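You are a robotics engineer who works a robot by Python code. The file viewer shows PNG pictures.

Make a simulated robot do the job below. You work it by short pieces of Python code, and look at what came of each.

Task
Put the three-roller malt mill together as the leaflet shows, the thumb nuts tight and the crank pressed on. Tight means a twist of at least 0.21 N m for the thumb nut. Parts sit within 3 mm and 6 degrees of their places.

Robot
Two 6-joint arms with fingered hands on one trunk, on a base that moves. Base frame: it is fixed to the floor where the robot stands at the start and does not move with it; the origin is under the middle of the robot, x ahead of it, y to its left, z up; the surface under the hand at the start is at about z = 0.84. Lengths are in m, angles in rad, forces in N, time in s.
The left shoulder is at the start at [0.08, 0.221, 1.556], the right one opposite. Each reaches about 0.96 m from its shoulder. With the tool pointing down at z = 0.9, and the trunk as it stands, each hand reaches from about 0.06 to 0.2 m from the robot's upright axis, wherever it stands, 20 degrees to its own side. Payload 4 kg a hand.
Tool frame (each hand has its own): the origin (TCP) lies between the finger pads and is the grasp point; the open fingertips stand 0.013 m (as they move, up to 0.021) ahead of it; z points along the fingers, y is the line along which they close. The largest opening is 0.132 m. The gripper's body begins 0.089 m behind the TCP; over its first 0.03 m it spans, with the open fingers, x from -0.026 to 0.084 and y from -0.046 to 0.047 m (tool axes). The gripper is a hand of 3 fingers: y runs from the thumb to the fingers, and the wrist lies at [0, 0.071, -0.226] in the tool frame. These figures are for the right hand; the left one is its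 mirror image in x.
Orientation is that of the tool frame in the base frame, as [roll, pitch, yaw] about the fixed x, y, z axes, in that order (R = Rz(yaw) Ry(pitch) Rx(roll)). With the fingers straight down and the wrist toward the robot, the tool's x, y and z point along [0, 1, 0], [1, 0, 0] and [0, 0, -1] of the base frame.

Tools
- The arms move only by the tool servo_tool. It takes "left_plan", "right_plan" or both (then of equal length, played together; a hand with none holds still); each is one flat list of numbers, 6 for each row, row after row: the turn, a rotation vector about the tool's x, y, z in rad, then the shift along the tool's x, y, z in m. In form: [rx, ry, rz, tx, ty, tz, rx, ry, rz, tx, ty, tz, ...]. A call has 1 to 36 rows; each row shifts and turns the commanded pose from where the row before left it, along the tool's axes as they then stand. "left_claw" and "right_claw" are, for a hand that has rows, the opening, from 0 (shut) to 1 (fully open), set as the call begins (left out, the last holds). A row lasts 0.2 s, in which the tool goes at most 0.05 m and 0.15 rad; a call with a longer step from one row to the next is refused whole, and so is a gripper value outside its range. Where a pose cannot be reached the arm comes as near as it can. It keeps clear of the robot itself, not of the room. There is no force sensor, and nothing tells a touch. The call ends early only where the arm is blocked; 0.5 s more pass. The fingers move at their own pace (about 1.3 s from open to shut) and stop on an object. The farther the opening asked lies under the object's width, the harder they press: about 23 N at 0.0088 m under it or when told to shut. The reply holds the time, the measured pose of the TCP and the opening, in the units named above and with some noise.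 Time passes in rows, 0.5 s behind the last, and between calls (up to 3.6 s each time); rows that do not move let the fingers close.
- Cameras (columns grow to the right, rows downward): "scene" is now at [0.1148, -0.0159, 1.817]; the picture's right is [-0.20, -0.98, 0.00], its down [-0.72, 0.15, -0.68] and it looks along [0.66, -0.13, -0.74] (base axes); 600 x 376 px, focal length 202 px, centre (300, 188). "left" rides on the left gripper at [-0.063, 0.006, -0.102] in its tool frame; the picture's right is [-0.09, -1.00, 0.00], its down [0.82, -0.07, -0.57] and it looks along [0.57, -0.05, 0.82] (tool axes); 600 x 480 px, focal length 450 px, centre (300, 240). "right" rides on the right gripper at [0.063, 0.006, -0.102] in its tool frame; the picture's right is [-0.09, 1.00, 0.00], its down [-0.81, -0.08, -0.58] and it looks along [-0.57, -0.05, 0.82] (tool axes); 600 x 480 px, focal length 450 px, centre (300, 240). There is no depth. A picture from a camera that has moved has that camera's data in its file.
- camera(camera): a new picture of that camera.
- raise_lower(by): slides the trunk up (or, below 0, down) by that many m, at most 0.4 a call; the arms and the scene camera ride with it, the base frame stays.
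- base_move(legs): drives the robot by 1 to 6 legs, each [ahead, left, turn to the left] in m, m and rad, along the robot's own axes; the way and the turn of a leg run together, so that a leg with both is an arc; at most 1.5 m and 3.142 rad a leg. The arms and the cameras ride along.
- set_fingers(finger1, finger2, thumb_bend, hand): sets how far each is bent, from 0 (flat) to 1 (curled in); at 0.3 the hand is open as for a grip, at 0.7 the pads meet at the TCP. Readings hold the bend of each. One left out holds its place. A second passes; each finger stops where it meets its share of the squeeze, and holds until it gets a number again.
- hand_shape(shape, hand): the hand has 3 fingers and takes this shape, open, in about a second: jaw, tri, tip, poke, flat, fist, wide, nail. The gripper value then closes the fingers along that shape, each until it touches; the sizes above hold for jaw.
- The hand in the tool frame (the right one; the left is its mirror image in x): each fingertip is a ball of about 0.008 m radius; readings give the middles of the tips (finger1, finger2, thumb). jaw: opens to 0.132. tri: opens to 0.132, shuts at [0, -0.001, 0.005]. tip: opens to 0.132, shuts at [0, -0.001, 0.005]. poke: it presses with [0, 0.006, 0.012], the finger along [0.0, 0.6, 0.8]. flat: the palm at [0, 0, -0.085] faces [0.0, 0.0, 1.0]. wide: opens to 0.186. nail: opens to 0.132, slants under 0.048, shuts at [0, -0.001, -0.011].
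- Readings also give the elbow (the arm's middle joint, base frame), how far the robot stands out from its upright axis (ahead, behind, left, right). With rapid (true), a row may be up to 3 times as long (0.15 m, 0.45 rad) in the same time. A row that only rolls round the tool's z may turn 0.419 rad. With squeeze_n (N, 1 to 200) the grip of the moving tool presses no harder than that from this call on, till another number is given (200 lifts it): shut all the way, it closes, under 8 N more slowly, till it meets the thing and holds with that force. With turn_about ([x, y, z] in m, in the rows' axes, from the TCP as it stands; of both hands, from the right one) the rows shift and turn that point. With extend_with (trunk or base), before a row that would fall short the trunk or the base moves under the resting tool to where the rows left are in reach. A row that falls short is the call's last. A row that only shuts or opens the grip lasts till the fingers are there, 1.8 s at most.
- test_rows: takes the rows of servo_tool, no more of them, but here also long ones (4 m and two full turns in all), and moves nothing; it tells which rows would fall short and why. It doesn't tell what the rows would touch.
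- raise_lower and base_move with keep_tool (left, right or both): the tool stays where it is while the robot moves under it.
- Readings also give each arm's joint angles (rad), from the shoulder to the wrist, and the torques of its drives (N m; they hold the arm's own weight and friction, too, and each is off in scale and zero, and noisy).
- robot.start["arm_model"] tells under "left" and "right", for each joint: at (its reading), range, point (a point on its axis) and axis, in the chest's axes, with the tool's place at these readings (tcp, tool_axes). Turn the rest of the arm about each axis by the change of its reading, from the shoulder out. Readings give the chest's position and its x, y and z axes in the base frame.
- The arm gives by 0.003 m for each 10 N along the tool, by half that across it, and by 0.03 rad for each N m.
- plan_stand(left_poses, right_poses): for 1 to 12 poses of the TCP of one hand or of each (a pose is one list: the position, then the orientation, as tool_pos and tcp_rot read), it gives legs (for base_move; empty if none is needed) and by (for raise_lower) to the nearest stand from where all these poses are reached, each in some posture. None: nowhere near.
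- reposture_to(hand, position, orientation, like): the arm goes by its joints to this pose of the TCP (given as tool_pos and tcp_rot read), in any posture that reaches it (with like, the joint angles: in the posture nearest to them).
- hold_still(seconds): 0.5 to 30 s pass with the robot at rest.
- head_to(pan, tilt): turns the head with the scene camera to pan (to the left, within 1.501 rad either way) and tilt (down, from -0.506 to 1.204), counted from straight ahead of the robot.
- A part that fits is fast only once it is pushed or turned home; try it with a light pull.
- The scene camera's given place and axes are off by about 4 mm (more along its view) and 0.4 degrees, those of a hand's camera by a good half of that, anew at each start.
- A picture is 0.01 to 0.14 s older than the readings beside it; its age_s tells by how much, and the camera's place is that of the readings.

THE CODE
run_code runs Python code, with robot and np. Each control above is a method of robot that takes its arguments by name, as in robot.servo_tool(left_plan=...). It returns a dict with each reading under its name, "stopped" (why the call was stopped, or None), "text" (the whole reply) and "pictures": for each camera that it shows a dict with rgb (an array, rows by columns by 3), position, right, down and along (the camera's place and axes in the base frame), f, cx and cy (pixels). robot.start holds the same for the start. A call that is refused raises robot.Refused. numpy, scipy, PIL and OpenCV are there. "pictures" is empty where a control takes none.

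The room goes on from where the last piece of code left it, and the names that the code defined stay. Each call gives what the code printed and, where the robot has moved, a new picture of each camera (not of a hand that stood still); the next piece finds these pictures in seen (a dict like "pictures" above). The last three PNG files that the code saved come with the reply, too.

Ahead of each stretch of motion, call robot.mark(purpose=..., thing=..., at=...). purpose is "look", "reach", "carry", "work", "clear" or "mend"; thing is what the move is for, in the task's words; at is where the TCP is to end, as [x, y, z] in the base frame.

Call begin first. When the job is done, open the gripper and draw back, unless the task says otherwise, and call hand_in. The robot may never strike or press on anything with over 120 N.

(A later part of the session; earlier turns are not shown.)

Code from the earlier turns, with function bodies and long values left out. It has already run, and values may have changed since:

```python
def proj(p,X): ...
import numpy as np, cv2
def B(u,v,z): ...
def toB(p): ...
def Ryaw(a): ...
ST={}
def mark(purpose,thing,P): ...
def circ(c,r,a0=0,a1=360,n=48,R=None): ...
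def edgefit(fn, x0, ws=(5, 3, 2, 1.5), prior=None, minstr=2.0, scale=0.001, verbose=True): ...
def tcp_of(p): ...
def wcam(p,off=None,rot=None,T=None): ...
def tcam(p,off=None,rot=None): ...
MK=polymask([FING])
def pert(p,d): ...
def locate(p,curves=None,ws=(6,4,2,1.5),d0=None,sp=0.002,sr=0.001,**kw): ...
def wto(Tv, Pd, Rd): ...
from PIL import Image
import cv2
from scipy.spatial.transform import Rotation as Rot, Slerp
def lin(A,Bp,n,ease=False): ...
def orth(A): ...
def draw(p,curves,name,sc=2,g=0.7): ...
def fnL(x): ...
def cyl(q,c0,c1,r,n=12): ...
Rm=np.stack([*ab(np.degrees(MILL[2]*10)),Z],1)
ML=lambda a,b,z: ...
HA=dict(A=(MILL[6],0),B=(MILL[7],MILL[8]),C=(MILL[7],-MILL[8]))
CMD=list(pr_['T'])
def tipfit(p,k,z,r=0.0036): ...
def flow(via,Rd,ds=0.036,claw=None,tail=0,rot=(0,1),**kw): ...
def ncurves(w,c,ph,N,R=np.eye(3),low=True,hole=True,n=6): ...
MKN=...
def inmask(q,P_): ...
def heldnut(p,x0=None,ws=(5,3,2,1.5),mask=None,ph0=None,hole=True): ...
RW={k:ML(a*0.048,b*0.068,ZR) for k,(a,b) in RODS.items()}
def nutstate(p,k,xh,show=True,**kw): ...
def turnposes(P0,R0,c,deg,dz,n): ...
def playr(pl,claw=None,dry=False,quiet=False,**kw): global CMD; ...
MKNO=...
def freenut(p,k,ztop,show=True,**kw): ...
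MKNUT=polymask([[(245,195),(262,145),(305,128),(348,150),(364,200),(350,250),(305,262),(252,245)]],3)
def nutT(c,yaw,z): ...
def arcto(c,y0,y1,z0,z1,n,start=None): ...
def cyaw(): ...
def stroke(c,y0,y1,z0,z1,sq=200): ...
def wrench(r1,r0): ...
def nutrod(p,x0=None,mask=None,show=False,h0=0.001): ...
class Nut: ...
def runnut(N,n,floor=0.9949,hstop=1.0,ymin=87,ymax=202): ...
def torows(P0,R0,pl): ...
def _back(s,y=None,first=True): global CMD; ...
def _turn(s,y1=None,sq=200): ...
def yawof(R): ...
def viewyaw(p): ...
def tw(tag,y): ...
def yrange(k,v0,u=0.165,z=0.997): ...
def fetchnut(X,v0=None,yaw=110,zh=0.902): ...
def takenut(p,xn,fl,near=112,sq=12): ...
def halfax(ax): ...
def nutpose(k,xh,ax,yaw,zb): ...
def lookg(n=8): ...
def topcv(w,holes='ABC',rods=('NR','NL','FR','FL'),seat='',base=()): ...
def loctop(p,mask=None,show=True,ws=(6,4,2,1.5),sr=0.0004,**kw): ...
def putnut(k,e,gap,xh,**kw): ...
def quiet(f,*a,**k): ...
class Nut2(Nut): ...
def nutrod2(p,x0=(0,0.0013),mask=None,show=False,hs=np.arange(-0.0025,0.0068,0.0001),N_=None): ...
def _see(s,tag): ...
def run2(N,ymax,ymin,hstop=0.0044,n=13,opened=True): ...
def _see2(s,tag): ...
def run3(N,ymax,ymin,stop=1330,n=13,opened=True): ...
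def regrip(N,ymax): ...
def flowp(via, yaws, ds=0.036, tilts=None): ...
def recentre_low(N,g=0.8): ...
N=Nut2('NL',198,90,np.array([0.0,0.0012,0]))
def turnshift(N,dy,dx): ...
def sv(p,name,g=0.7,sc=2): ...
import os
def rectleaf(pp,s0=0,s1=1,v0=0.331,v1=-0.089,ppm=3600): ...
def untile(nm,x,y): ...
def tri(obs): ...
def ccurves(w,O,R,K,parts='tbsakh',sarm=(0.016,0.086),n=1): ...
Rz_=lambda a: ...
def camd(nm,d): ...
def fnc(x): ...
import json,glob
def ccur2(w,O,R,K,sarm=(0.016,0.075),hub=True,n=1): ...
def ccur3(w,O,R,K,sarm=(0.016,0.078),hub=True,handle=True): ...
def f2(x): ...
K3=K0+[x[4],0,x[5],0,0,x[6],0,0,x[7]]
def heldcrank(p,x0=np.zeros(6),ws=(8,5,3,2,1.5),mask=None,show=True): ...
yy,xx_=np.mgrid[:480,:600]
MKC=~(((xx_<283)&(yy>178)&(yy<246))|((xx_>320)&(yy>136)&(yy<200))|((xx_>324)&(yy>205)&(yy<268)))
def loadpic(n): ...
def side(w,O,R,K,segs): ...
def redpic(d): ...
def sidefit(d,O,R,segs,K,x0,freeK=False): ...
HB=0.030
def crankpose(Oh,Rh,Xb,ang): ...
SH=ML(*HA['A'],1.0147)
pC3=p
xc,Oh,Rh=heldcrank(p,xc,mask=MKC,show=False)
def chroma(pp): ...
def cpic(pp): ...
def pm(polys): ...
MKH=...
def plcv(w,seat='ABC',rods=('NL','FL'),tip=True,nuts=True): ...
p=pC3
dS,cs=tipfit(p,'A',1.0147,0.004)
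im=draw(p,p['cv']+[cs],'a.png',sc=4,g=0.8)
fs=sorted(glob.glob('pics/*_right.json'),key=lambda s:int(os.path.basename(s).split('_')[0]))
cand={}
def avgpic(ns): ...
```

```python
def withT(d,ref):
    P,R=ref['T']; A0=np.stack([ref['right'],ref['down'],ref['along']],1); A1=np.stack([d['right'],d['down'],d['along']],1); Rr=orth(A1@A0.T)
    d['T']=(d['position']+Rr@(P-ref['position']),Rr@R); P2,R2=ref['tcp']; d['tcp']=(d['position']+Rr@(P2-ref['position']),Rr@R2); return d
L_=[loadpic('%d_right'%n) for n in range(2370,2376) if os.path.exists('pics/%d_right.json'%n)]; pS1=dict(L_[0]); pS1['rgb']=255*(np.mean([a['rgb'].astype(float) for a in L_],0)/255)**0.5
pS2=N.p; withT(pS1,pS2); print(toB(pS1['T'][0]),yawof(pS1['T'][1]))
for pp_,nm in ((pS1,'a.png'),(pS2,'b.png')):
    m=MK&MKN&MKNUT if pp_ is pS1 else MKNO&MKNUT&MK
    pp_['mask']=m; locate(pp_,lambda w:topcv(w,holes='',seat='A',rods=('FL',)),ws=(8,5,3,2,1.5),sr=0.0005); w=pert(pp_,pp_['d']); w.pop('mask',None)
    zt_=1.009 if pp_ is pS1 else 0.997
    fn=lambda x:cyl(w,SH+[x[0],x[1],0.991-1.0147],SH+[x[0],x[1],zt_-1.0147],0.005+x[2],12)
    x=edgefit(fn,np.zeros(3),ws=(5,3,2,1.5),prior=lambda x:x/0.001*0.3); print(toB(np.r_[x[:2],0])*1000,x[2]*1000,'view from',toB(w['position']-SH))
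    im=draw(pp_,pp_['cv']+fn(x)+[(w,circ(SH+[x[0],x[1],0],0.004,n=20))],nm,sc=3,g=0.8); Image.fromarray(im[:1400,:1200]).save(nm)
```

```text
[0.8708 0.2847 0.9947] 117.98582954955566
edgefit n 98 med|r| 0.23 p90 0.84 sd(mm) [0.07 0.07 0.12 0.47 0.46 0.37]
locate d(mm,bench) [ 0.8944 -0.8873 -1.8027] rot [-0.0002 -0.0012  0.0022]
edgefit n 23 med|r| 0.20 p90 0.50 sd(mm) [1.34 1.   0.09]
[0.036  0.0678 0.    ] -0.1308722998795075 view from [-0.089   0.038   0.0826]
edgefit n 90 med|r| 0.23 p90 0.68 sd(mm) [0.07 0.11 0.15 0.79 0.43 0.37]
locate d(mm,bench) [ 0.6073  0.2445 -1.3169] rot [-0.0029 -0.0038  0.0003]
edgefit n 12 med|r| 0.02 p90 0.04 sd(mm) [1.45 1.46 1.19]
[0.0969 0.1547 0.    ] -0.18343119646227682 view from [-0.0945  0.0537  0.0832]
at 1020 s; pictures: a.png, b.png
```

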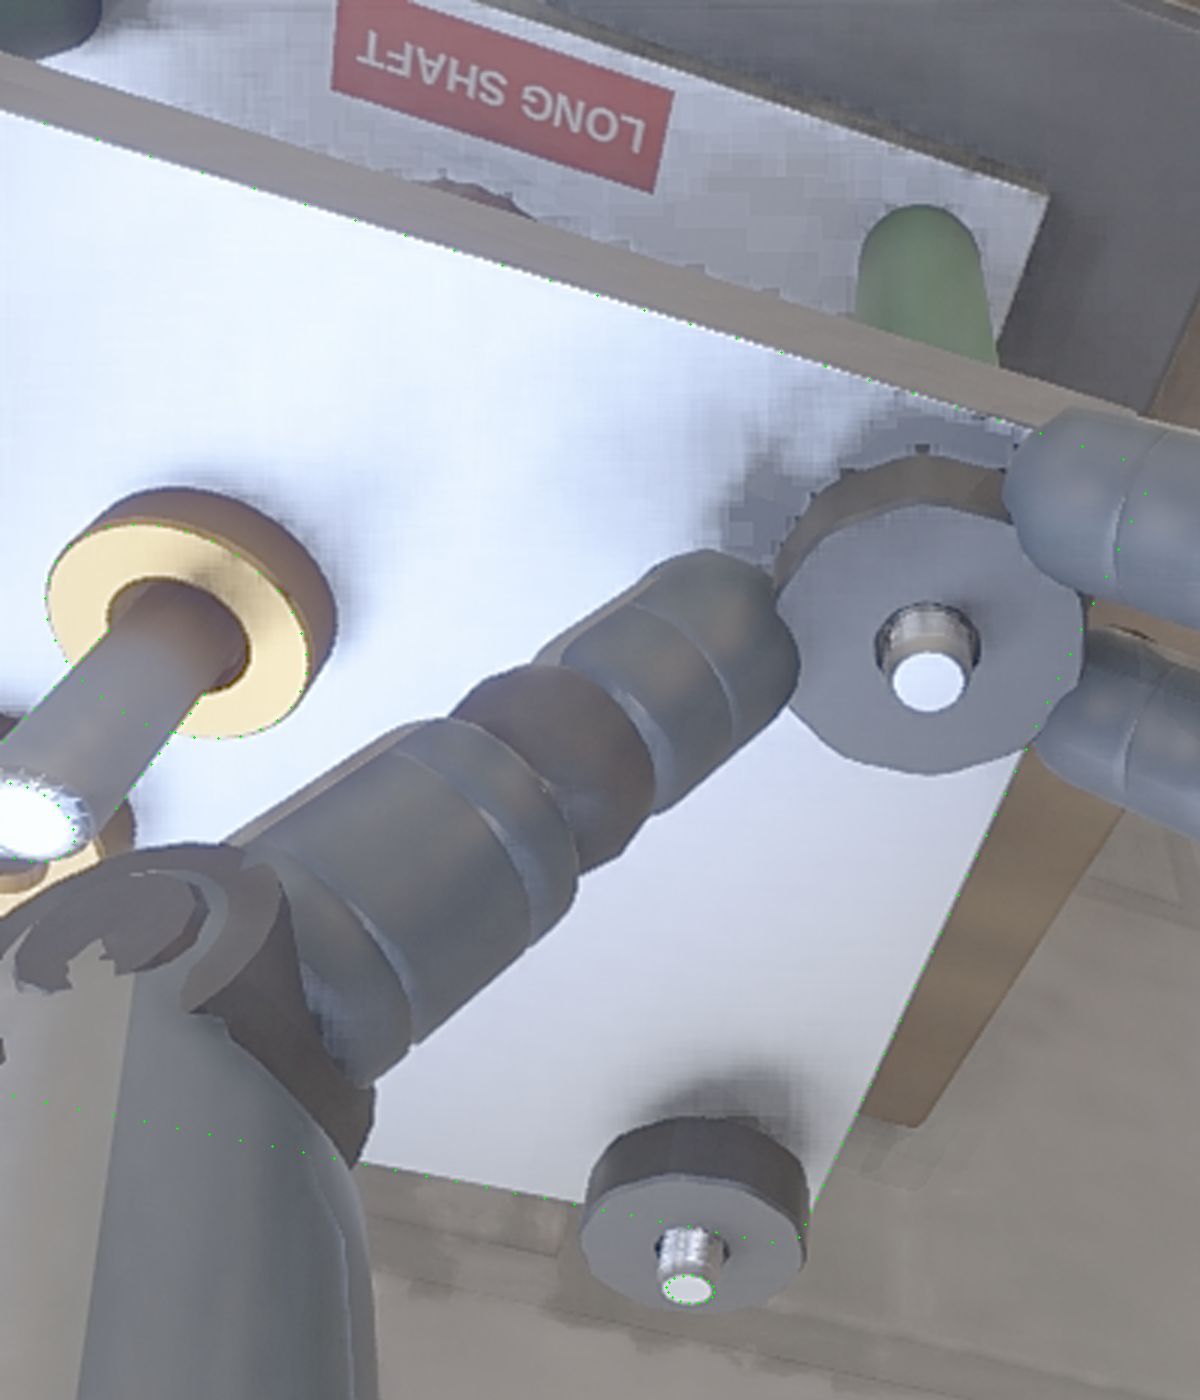

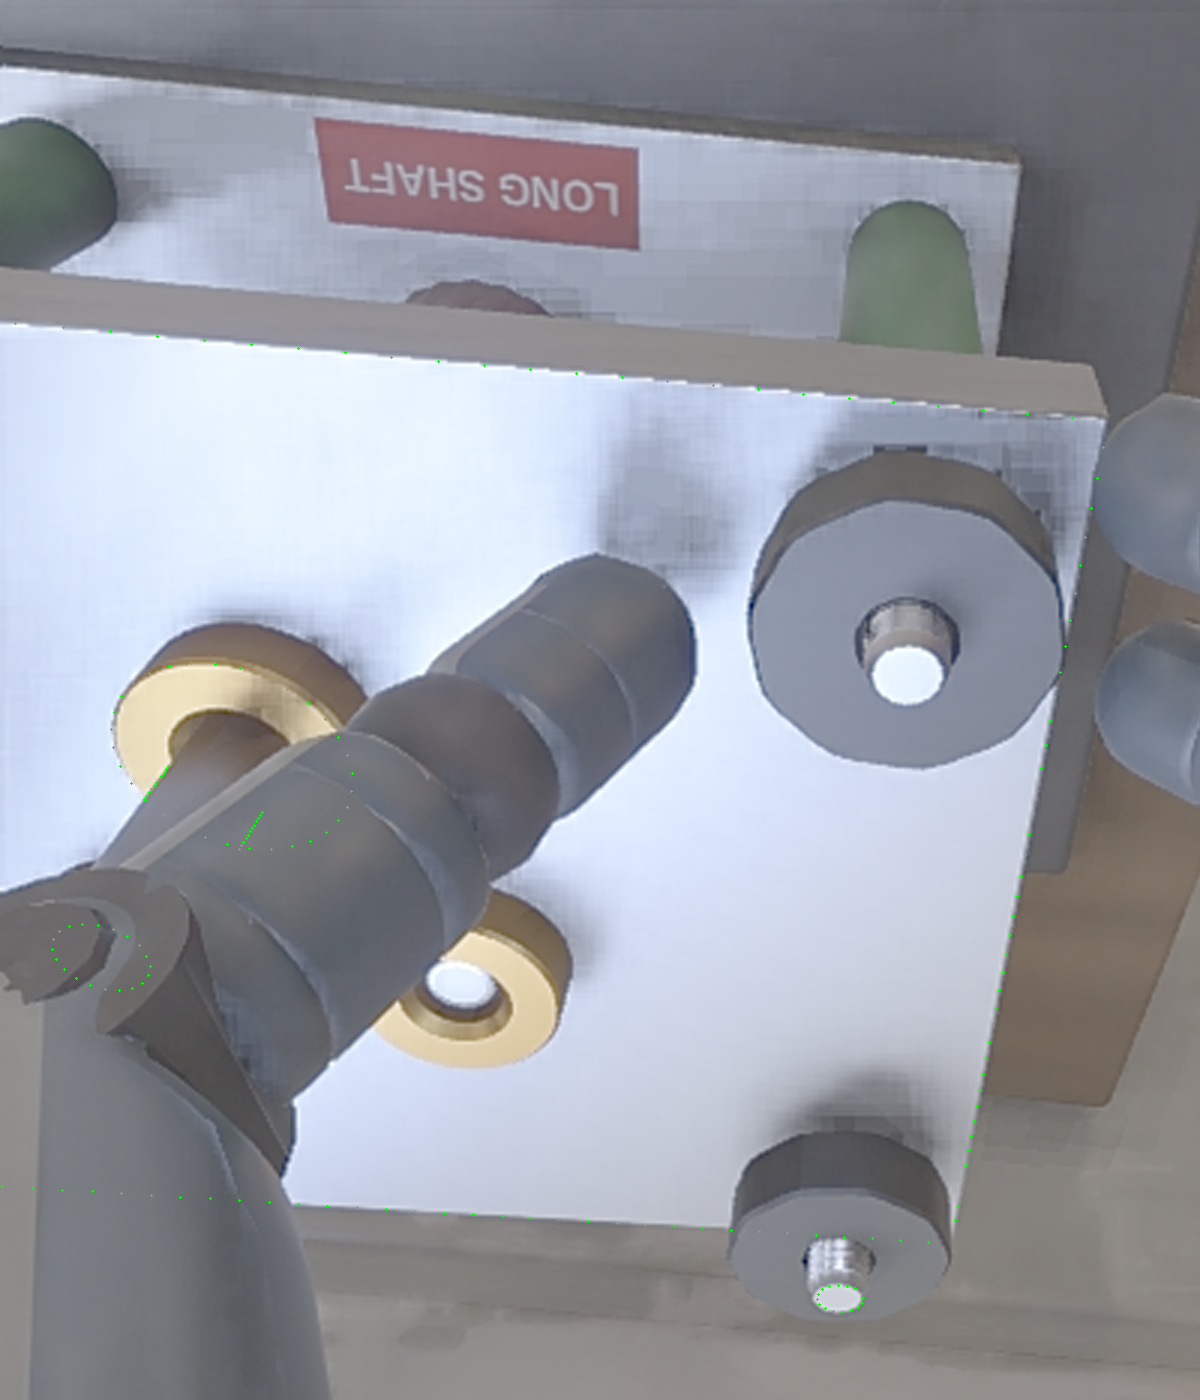

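```python
OH=np.array([-0.0288,-0.0004,-0.0005]); up=np.array([np.radians(1.8),np.radians(2.3),-1.0]); up/=np.linalg.norm(up)
ex_=np.array([1,np.radians(0.3),0]); ex_-=up*(ex_@up); ex_/=np.linalg.norm(ex_); RH=np.stack([ex_,np.cross(up,ex_),up],1); BT=OH-up*HB; print(BT*1000)
SH=ML(*HA['A'],1.0144); ANG=np.degrees(np.arctan2(*(toB(-Rm[:,1]))[[1,0]])); print(ANG)
p=pC3; Pd,Rd=crankpose(OH,RH,SH+[0,0,0.005],ANG); P1,R1=wto(p['Tv'],Pd,Rd); b0=toB(CMD[0]); b1=toB(P1)
mark('carry','crank',P1)
flow([b0,[b1[0]-0.002,b1[1]-0.03,b0[2]-0.006],[b1[0],b1[1]-0.002,b1[2]+0.008],b1],R1,ds=0.018,tail=3,rot=(0,0.75))
def crankstate(p,show=True,rods=('NL','FL'),seat='BC',mask=None):
    p['mask']=MKH if mask is None else mask
    locate(p,lambda w:topcv(w,holes='',seat=seat,rods=rods),ws=(8,5,3,2,1.5),sr=0.0005); Pv,Rv=p['Tv']; bt=Pv+Rv@BT
    print('hub bottom vs shaft end',toB(bt-SH)*1000,'axis',np.degrees(toB(Rv@up)[:2]),'arm dir %.1f'%np.degrees(np.arctan2(*toB(Rv@ex_)[[1,0]])),'cmd-read',toB(CMD[0]-p['T'][0])*1000)
    q=tcam(p); q.pop('mask',None); p['hcv']=ccur3(q,OH,RH,K3,handle=False)
    if show: draw(p,p['cv']+p['hcv'],'a.png',g=0.7)
    return bt
p=lookg(6); pC4=p; bt=crankstate(p); heldcrank(p,xc,mask=MKC,show=False); print(ST['r']['right_joint torques'])
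```

```text
[-29.7413  -1.6027  29.4611]
-85.12195186155529
rows 11 leaflet clearance 0.144 min flex 1.60
t 1021.9 stopped None TCP [0.9038 0.1897 1.0497] yaw -174.9 z [-0.0438 -0.0321] w 0.0133 | base [0.165  0.0803] hd 50.0 zc 1.5217
  q [0.48, 0.351, 0.0, 1.613, -0.209, -1.34, -2.868] tau [-1.93, 13.61, -1.33, 7.35, -0.12, 0.38, 0.18]
edgefit n 131 med|r| 0.30 p90 1.08 sd(mm) [0.17 0.14 0.15 0.34 0.67 0.33]
locate d(mm,bench) [-1.1635 -0.0624 -0.7845] rot [-0.0005 -0.0036  0.0021]
hub bottom vs shaft end [ 0.0983 -1.5678  4.5145] axis [ 0.0761 -0.1003] arm dir -85.0 cmd-read [ 1.4545 -0.5111  1.1105]
edgefit n 88 med|r| 0.20 p90 0.82 sd(mm) [0.29 0.05 0.25 0.21 0.29 0.04]
hub top in tool [-28.4986  -0.7377  -1.1854] up axis deg [1.8447 2.3533] yaw 0.10
[-1.93, 13.61, -1.33, 7.35, -0.12, 0.38, 0.18]
at 1022 s; pictures: scene, right, a.png
```

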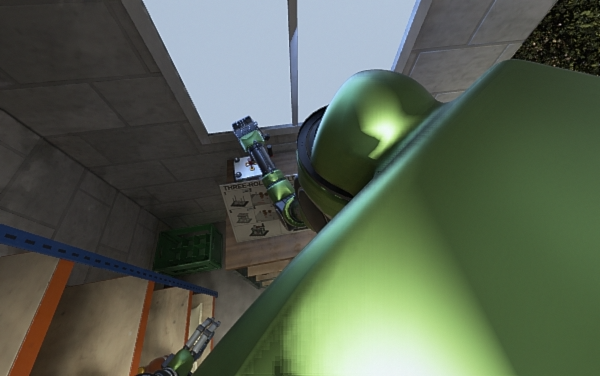

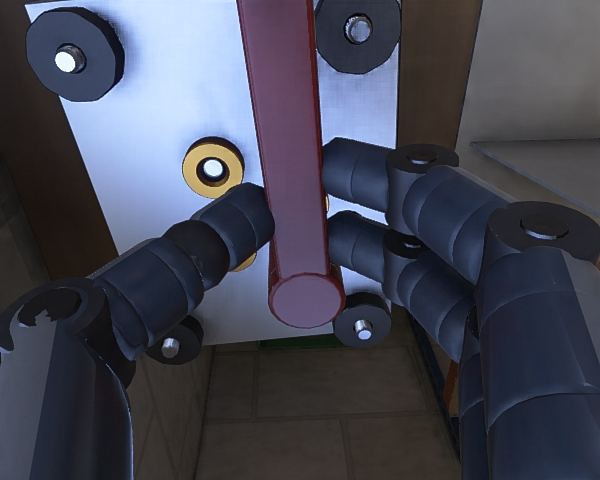

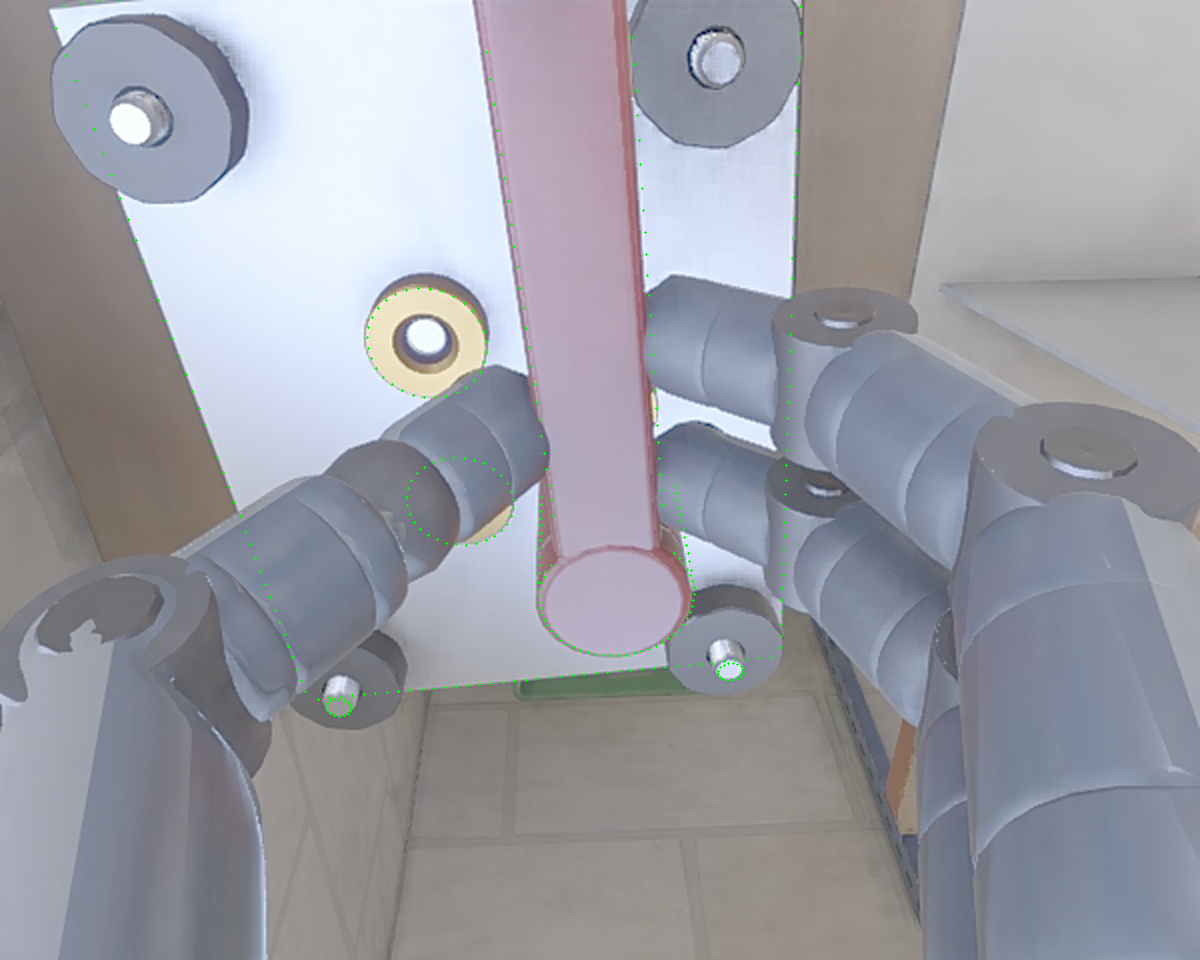

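```python
OH=np.array([-0.0287,-0.00074,-0.0007]); BT=OH-up*HB
MKH2=MKH.copy()
for c_,r_ in (((75,54),50),((358,30),45)):
    d_=np.hypot(xx_-c_[0],yy-c_[1]); MKH2&=~(d_<r_+3)
for c_ in ((65,61),(359,31)): MKH2|=np.hypot(xx_-c_[0],yy-c_[1])<13
bt=crankstate(p,rods=('NL','FL','NR','FR'),mask=MKH2)
bt=crankstate(p,rods=(),mask=MKH2,show=False)
```

```text
edgefit n 153 med|r| 0.29 p90 1.03 sd(mm) [0.11 0.06 0.13 0.29 0.53 0.18]
locate d(mm,bench) [-1.7653  0.1711 -1.0682] rot [-0.0004 -0.0089 -0.0011]
hub bottom vs shaft end [ 0.104  -1.3867  4.4133] axis [-0.2307 -0.1069] arm dir -85.2 cmd-read [ 1.4545 -0.5111  1.1105]
edgefit n 89 med|r| 0.21 p90 0.66 sd(mm) [0.18 0.13 0.16 0.37 0.72 0.31]
locate d(mm,bench) [-1.7528  0.0263 -1.1576] rot [-0.0001 -0.0101 -0.0001]
hub bottom vs shaft end [ 0.122  -1.5242  4.3306] axis [-0.2967 -0.1245] arm dir -85.1 cmd-read [ 1.4545 -0.5111  1.1105]
at 1022 s; pictures: a.png
```

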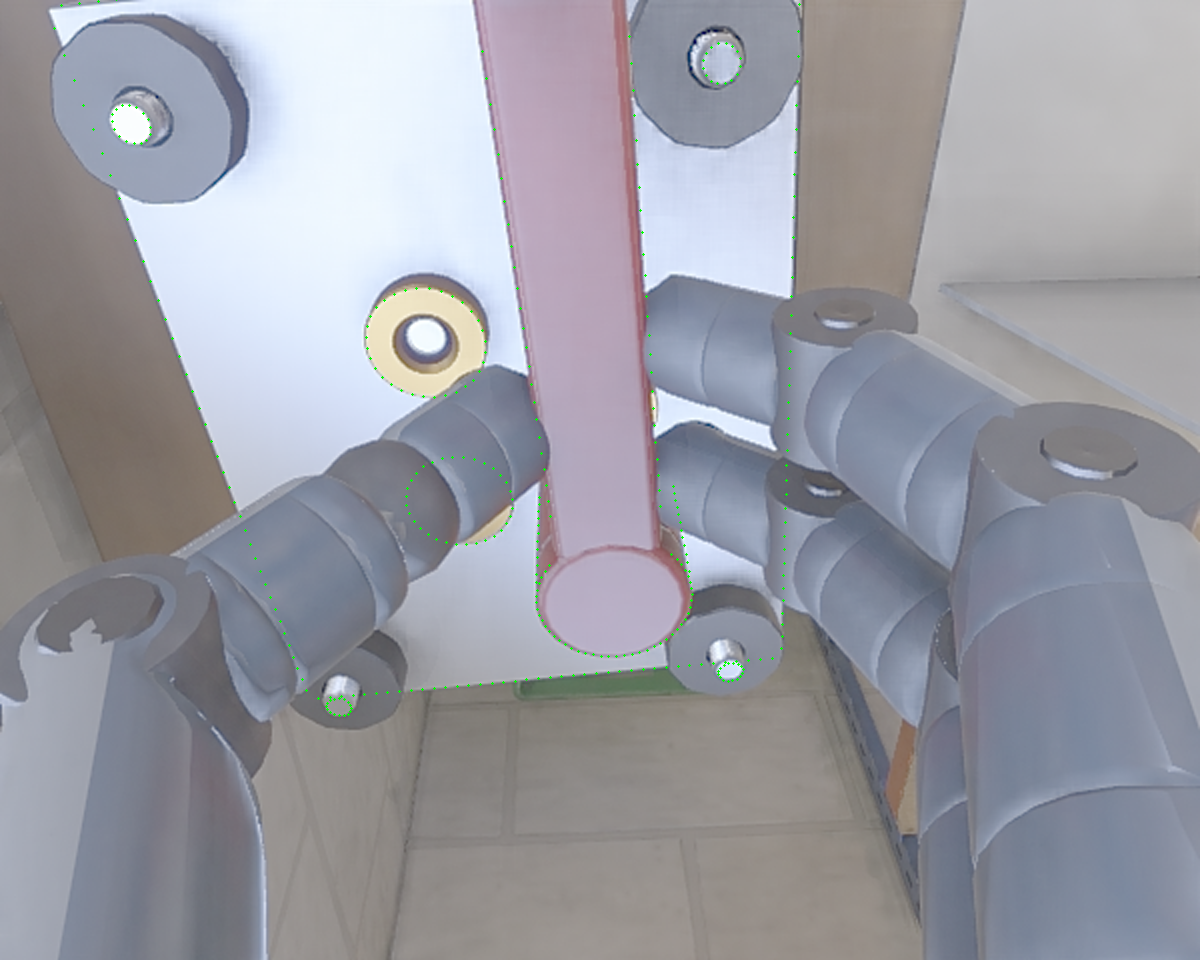

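```python
def hubpx(pp):
    q=tcam(pp); q.pop('mask',None); x=edgefit(lambda x:[(q,circ(OH+[0,x[1],x[0]],0.012,60,300,44,RH))],np.zeros(2),ws=(5,3,2,1.5),verbose=False); print('hub top shift in the hand: z %.2f y %.2f mm'%tuple(x*1000)); return x
def nutmask(pp):
    w=wcam(pp); m=MKH.copy()
    for k_ in RW:
        c=proj(w,RW[k_]-[0,0,0.009]).ravel(); d=(RW[k_]-w['position'])@w['along']; r_=450*0.019/d; m&=np.hypot(xx_-c[0],yy-c[1])>r_
        c=proj(w,RW[k_]).ravel(); m|=(np.hypot(xx_-c[0],yy-c[1])<450*0.0045/d)&MKH
    return m
h0=hubpx(pC4)
P0,R0=CMD; a=P0+B(-0.0001,0.0016,-0.0015); b=a.copy(); b[2]=P0[2]-0.0044-0.003
mark('work','crank',np.r_[a[:2],P0[2]-0.0044-0.02])
playr([(a,R0),(a,R0)]+lin((a,R0),(b,R0),5),quiet=True); r=ST['r']
p=lookg(6); pC5=p; bt=crankstate(p,rods=('NL','FL','NR','FR'),mask=nutmask(p)); hubpx(p); print(r['right_joint torques'])
```

```text
hub top shift in the hand: z -0.32 y -0.03 mm
edgefit n 128 med|r| 0.26 p90 0.87 sd(mm) [0.11 0.08 0.15 0.32 0.56 0.25]
locate d(mm,bench) [-1.9344  0.5934 -0.1115] rot [-0.0014 -0.0058 -0.0019]
hub bottom vs shaft end [ 0.5549  0.7183 -1.5884] axis [-0.0588 -0.0256] arm dir -85.2 cmd-read [ 0.6561 -0.636   0.6333]
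hub top shift in the hand: z -0.36 y -0.00 mm
[-2.05, 13.49, -1.21, 7.45, -0.2, 0.37, 0.23]
at 1024 s; pictures: scene, right, a.png
```

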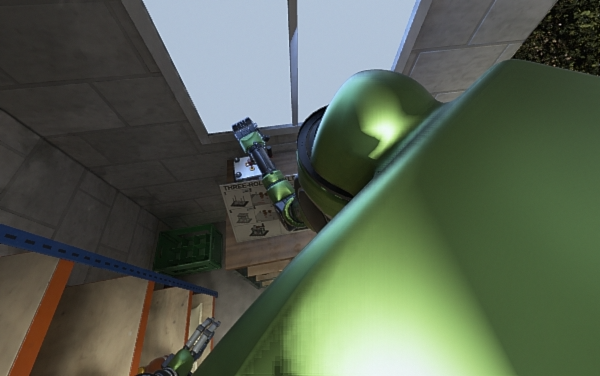

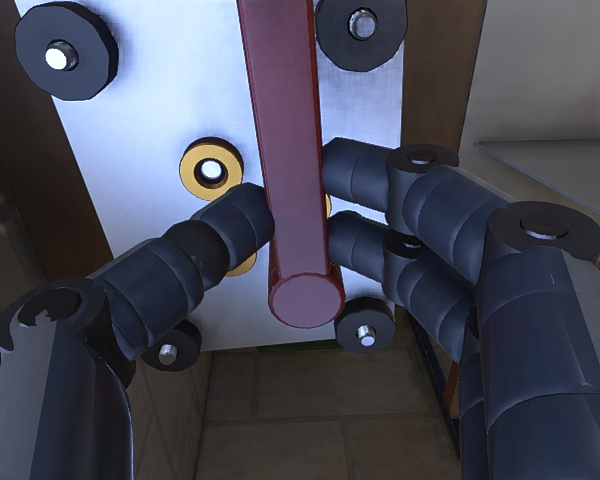

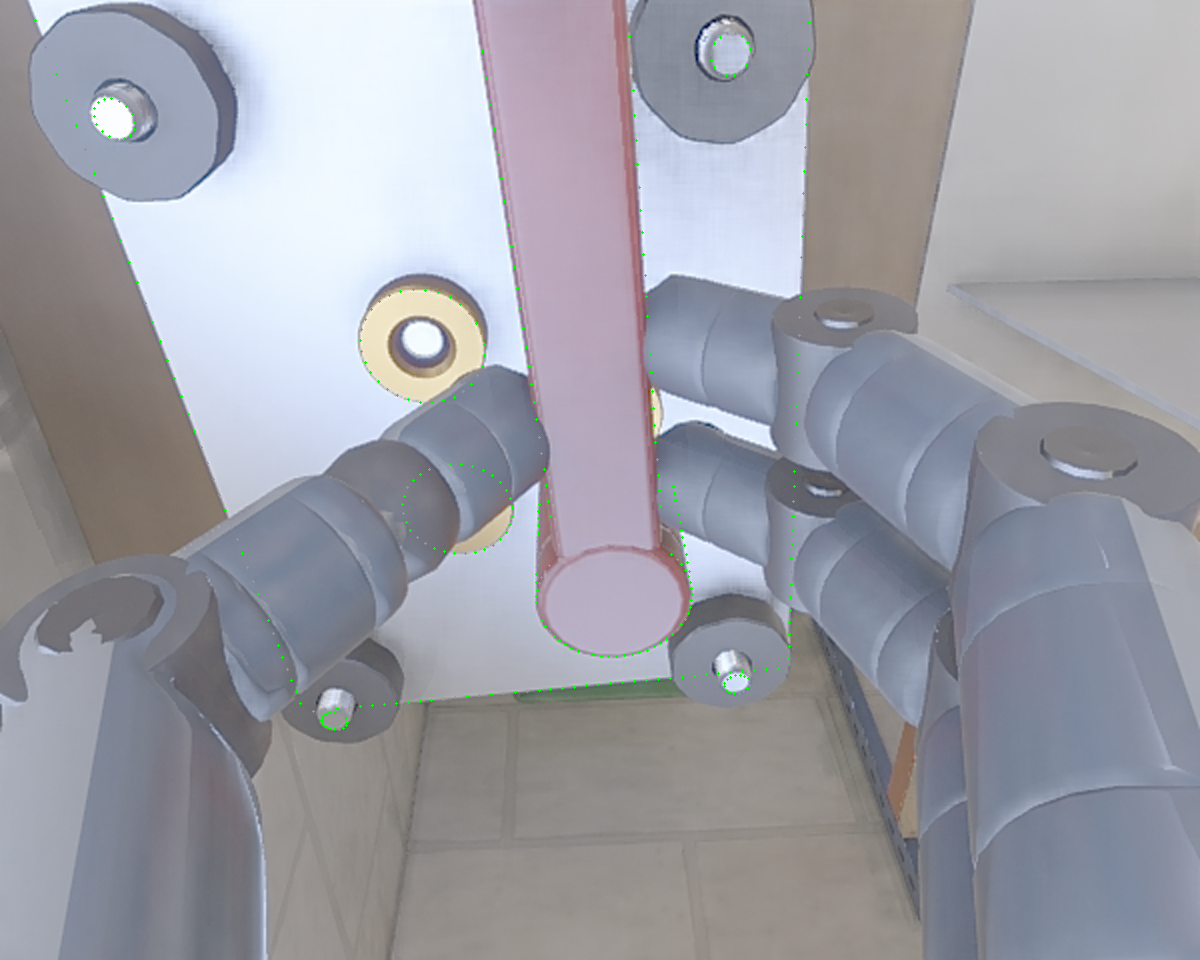

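```python
def slide(e,dz,n):
    P0,R0=CMD; b=P0+B(e[0],e[1],-dz); a=P0+B(e[0],e[1],-dz/n*0.5)
    playr([(a,R0)]+lin((a,R0),(b,R0),n-1),quiet=True); r=ST['r']
    p=lookg(6); bt=crankstate(p,rods=('NL','FL','NR','FR'),mask=nutmask(p)); x=hubpx(p); print(r['right_joint torques']); return p,bt,x
p,bt,x=slide((-0.0004,-0.0004),0.005,4)
if x[0]-h0[0]>-0.0004:
    e=-toB(bt-SH)[:2]*0.5; p,bt,x=slide(np.clip(e,-0.0005,0.0005),0.008,4)
```

```text
edgefit n 129 med|r| 0.27 p90 0.82 sd(mm) [0.1  0.06 0.15 0.3  0.56 0.21]
locate d(mm,bench) [-1.7437 -0.0925 -0.4305] rot [-0.0016 -0.0041 -0.0008]
hub bottom vs shaft end [ 0.1154  0.3971 -6.1706] axis [-0.0228 -0.0475] arm dir -85.2 cmd-read [ 0.8635 -1.3895 -0.0915]
hub top shift in the hand: z -0.67 y -0.02 mm
[-1.64, 12.53, -1.55, 7.32, -0.19, 0.4, 0.2]
edgefit n 127 med|r| 0.30 p90 0.88 sd(mm) [0.08 0.06 0.15 0.29 0.54 0.22]
locate d(mm,bench) [-1.8559 -0.083  -0.6663] rot [-0.0023 -0.0038 -0.0014]
hub bottom vs shaft end [  0.3724   0.0844 -14.7834] axis [ 0.0404 -0.0489] arm dir -85.2 cmd-read [ 0.4068 -1.2648  0.2882]
hub top shift in the hand: z -0.87 y -0.05 mm
[-1.28, 12.37, -1.23, 7.29, -0.18, 0.42, 0.21]
at 1026 s; pictures: scene, right, a.png
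```

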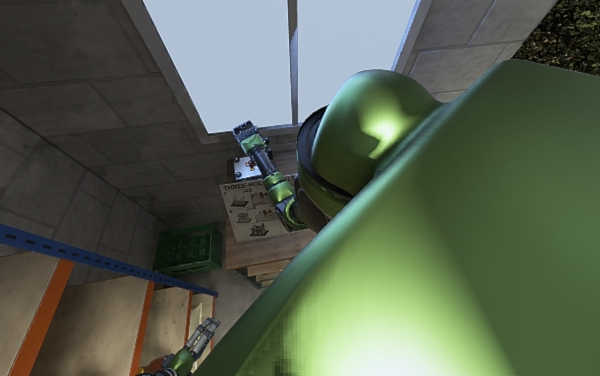

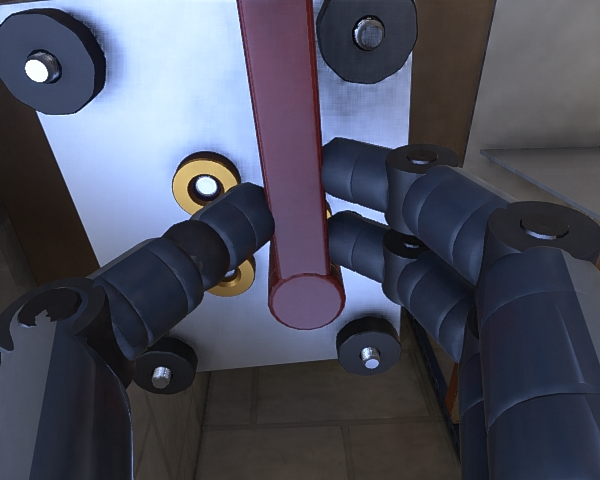

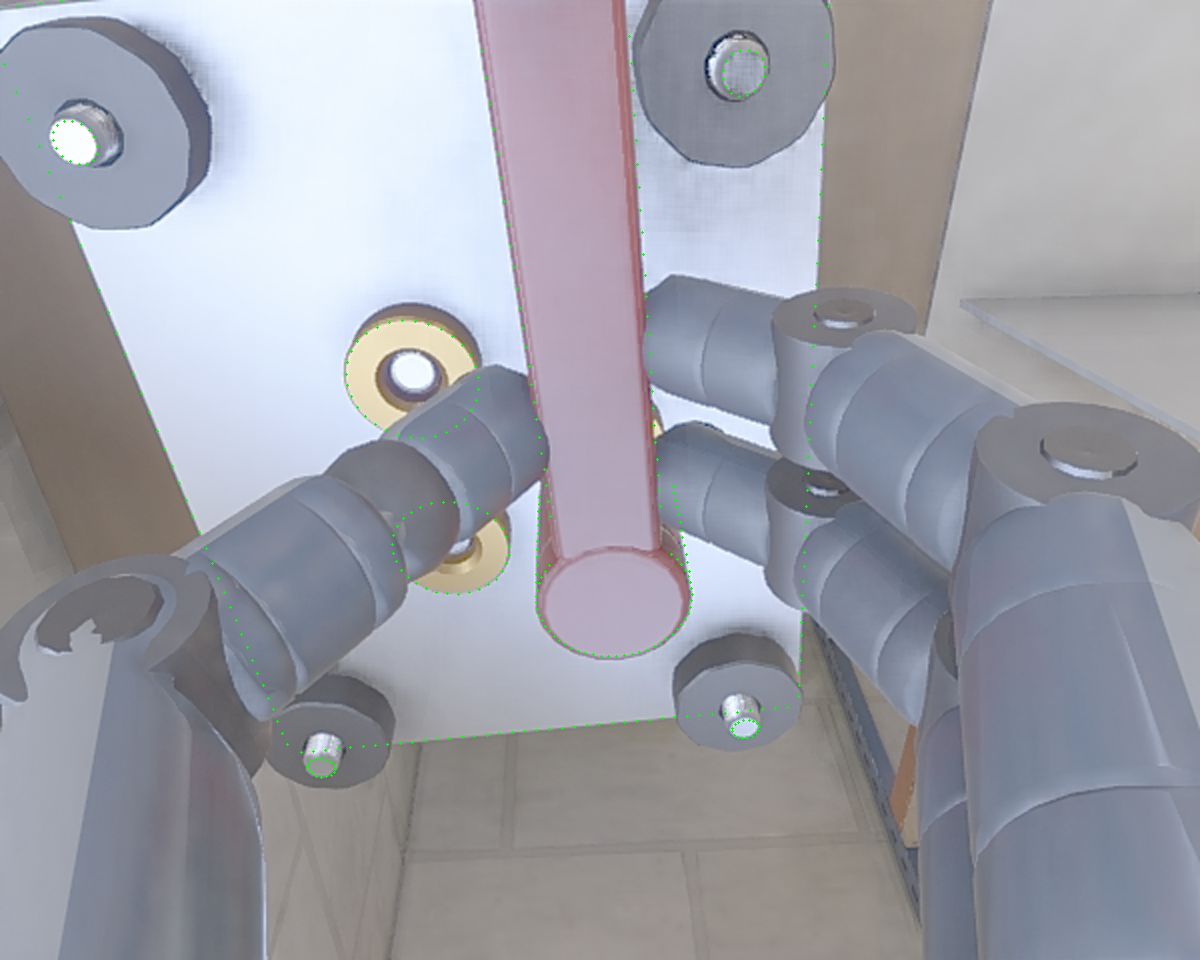

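```python
x0_=x[0]; p,bt,x=slide((-0.0002,0),0.005,3)
if x[0]-x0_>-0.0005:
    x0_=x[0]; p,bt,x=slide((0,0),0.004,3)
```

```text
edgefit n 127 med|r| 0.32 p90 0.80 sd(mm) [0.08 0.06 0.13 0.3  0.52 0.22]
locate d(mm,bench) [-1.6625  0.0922  0.2154] rot [-0.0012 -0.0033 -0.0028]
hub bottom vs shaft end [ -0.0714   0.091  -19.4946] axis [-0.0253 -0.0847] arm dir -85.2 cmd-read [ 0.8782 -1.0774  0.897 ]
hub top shift in the hand: z -0.71 y -0.18 mm
[-2.31, 12.88, -1.53, 7.34, -0.26, 0.39, 0.25]
edgefit n 124 med|r| 0.30 p90 0.86 sd(mm) [0.07 0.05 0.12 0.28 0.48 0.21]
locate d(mm,bench) [-1.6112 -0.2012 -0.0601] rot [-0.0014 -0.0031 -0.0023]
hub bottom vs shaft end [  0.0953   0.3253 -23.417 ] axis [ 0.0039 -0.1103] arm dir -85.2 cmd-read [ 0.7519 -1.5914  0.5577]
hub top shift in the hand: z -0.66 y -0.22 mm
[-2.34, 12.8, -1.43, 7.46, -0.22, 0.41, 0.18]
at 1028 s; pictures: scene, right, a.png
```

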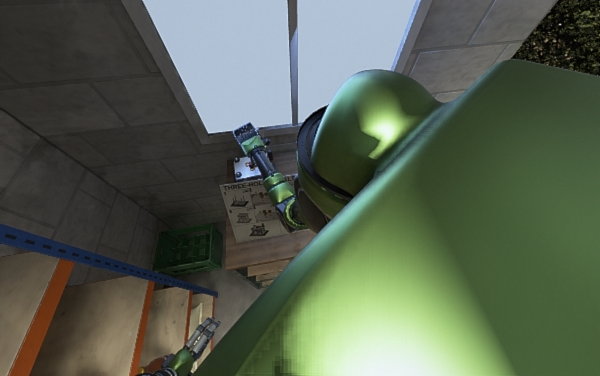

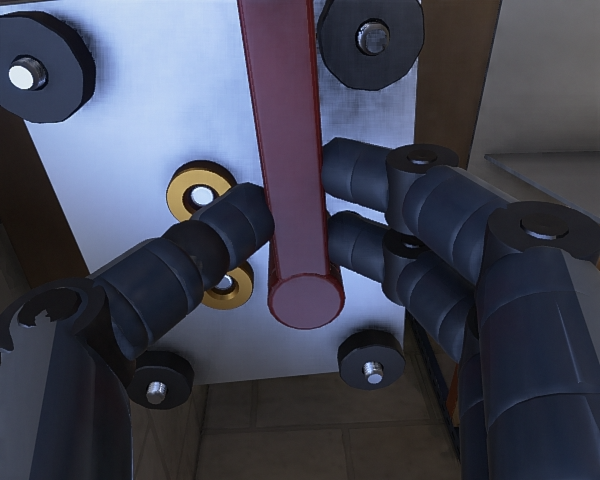

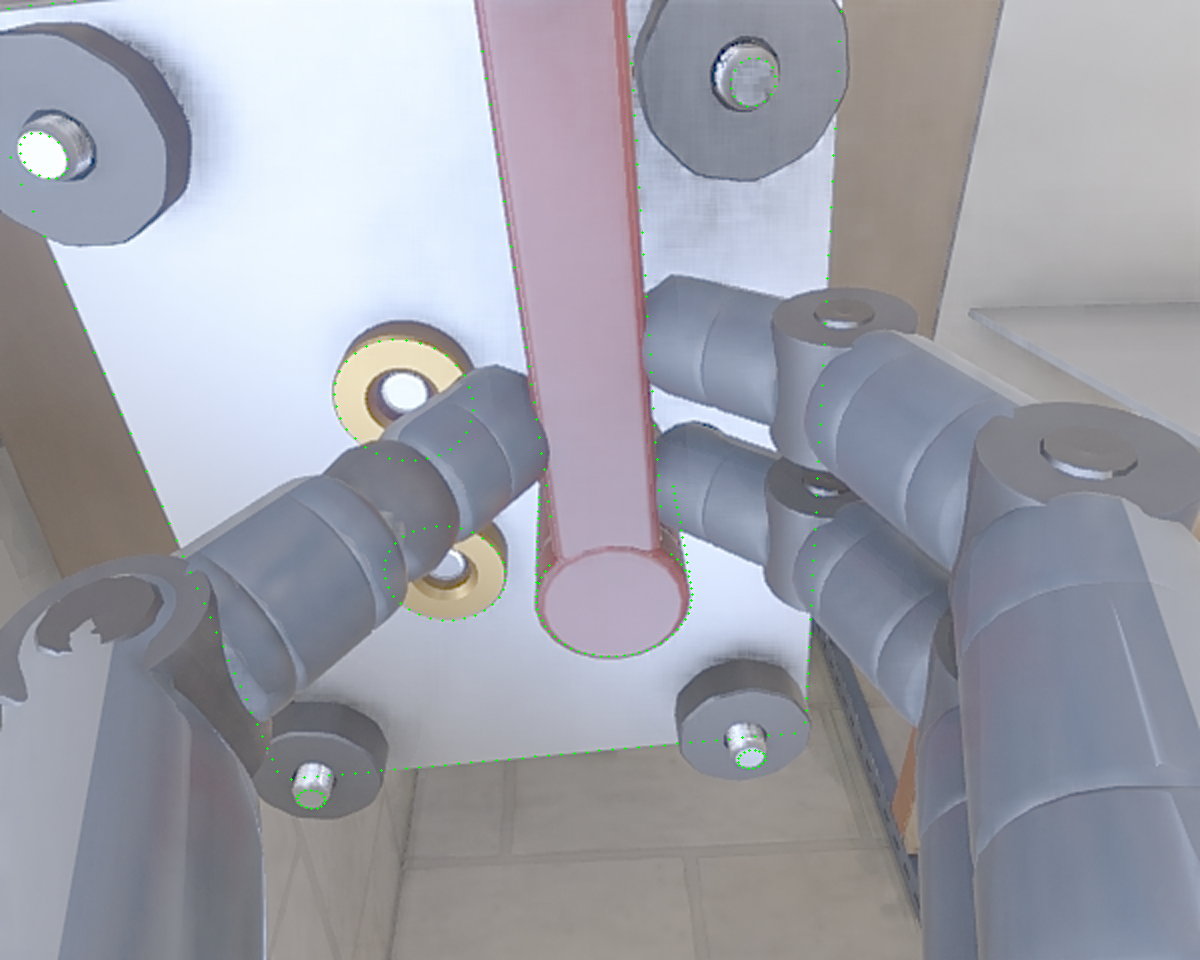

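```python
r0c=ST['r']; x0_=x[0]; p,bt,x=slide((0,0),0.0025,2); wrench(ST['r'],r0c); heldcrank(p,xc,mask=MKC,show=False); print(ST['r']['right_fingertips'])
```

```text
edgefit n 128 med|r| 0.30 p90 0.87 sd(mm) [0.07 0.05 0.12 0.28 0.49 0.2 ]
locate d(mm,bench) [-1.1054  0.8566  0.3056] rot [-0.002  -0.0043 -0.0032]
hub bottom vs shaft end [ -0.4609   0.1716 -24.3621] axis [-0.1282 -0.1038] arm dir -85.2 cmd-read [ 1.8894 -0.3829 -0.639 ]
hub top shift in the hand: z -0.82 y -0.28 mm
[-1.86, 10.7, -1.2, 5.99, -0.11, -0.01, 0.19]
hand pushes with N (bench) [-0.7693 -0.5177 -3.2445] torque [ 0.0372  0.0266 -0.0264] sd z 0.10
edgefit n 88 med|r| 0.20 p90 0.53 sd(mm) [0.3  0.05 0.25 0.21 0.3  0.04]
hub top in tool [-29.0163  -0.982   -1.1568] up axis deg [1.9669 2.7096] yaw 0.18
[[0.0131, 0.0127, 0.0039], [-0.0127, 0.0127, 0.0049], [0.0, -0.0137, 0.0031]]
at 1028 s; pictures: scene, a.png
```

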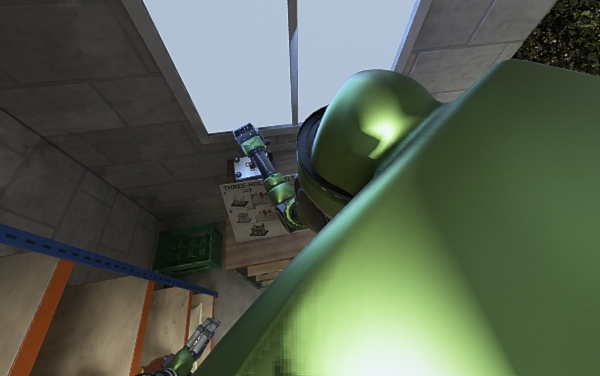

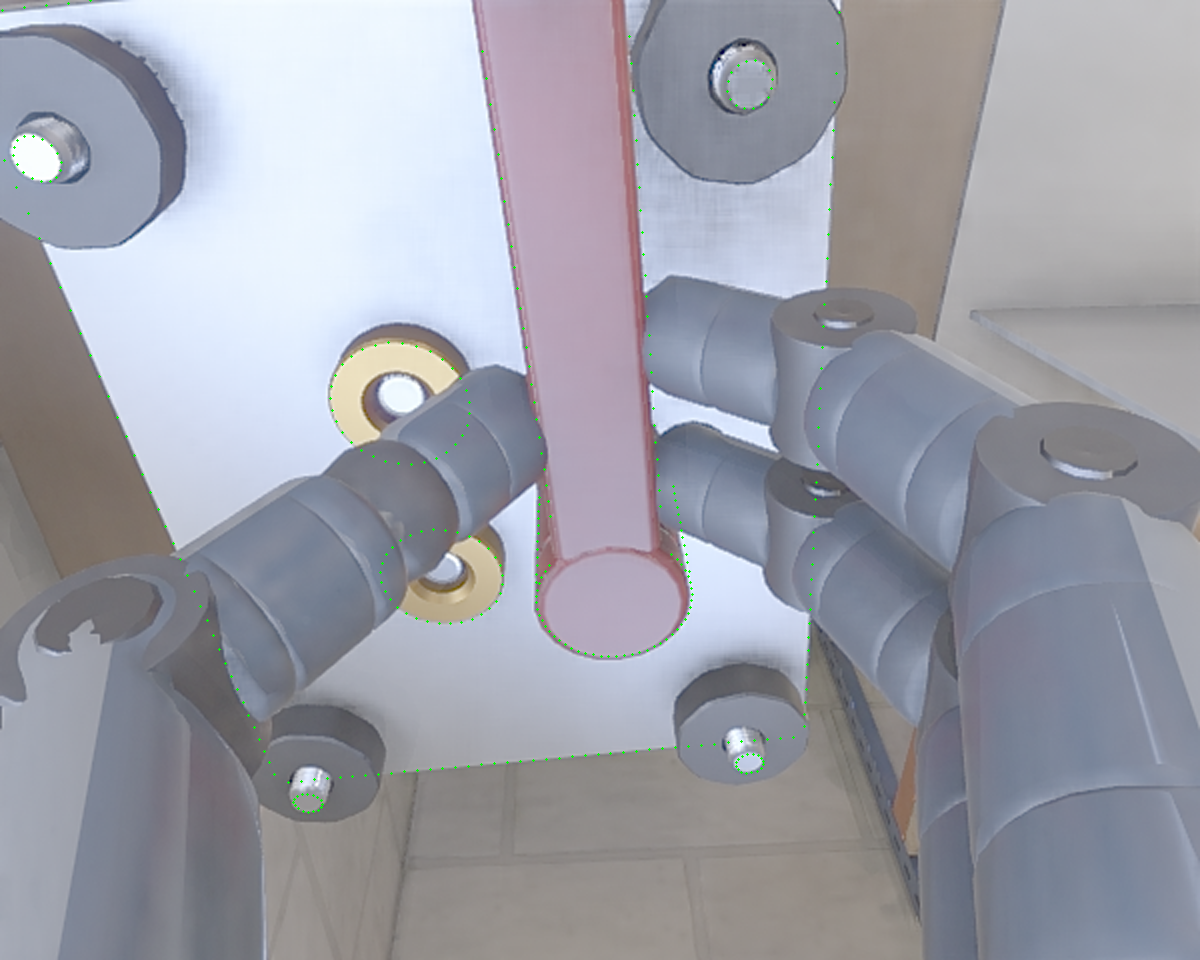

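```python
pC6=p; Pv,Rv=p['Tv']; top0=Pv+Rv@(OH+[0,x[1],x[0]]); print('hub top circle',toB(top0),(top0[2]-SH[2])*1000)
Rd=Ryaw(184.9); Pd=np.r_[SH[:2],top0[2]+0.001+0.021]-Rd@np.array([0,-0.0005,0]); P1,R1=wto(p['Tv'],Pd,Rd); P1[2]+=0.0012; R1=Rd; P0,R0=CMD
mark('reach','crank',P1)
m1_=np.r_[P0[:2],P0[2]+0.011]; m2_=np.r_[P0[:2]+0.2*(P1-P0)[:2],P1[2]-0.001]; Rm_=Slerp([0,1],Rot.from_matrix([R0,R1]))
playr([(P0,R0),(m1_,R0),(m2_,Rm_(0.4).as_matrix())],claw=0.22,quiet=True)
p=lookg(6); pC7=p; sv(p,'b.png')
playr([(m2_+0.5*(P1-m2_),Rm_(0.75).as_matrix()),(P1,R1),(P1,R1),(P1,R1)],claw=0,squeeze_n=200)
p=lookg(6); pC8=p; sv(p,'a.png'); print(ST['r']['right_fingertips'])
```

```text
hub top circle [0.8998 0.2204 1.0208] 6.441871327480531
t 1031.7 stopped None TCP [0.9019 0.2218 1.0425] yaw -174.7 z [-0.0011 -0.0051] w 0.0003 | base [0.1647 0.0805] hd 50.0 zc 1.5217
  q [0.426, 0.344, 0.0, 1.592, -0.239, -1.279, -2.794] tau [-1.5, 12.72, -1.49, 6.89, -0.08, 0.32, 0.19]
[[0.0121, 0.0053, 0.0044], [-0.0112, 0.0045, 0.005], [0.0001, -0.0043, 0.0043]]
at 1033 s; pictures: scene, right, b.png, a.png
```

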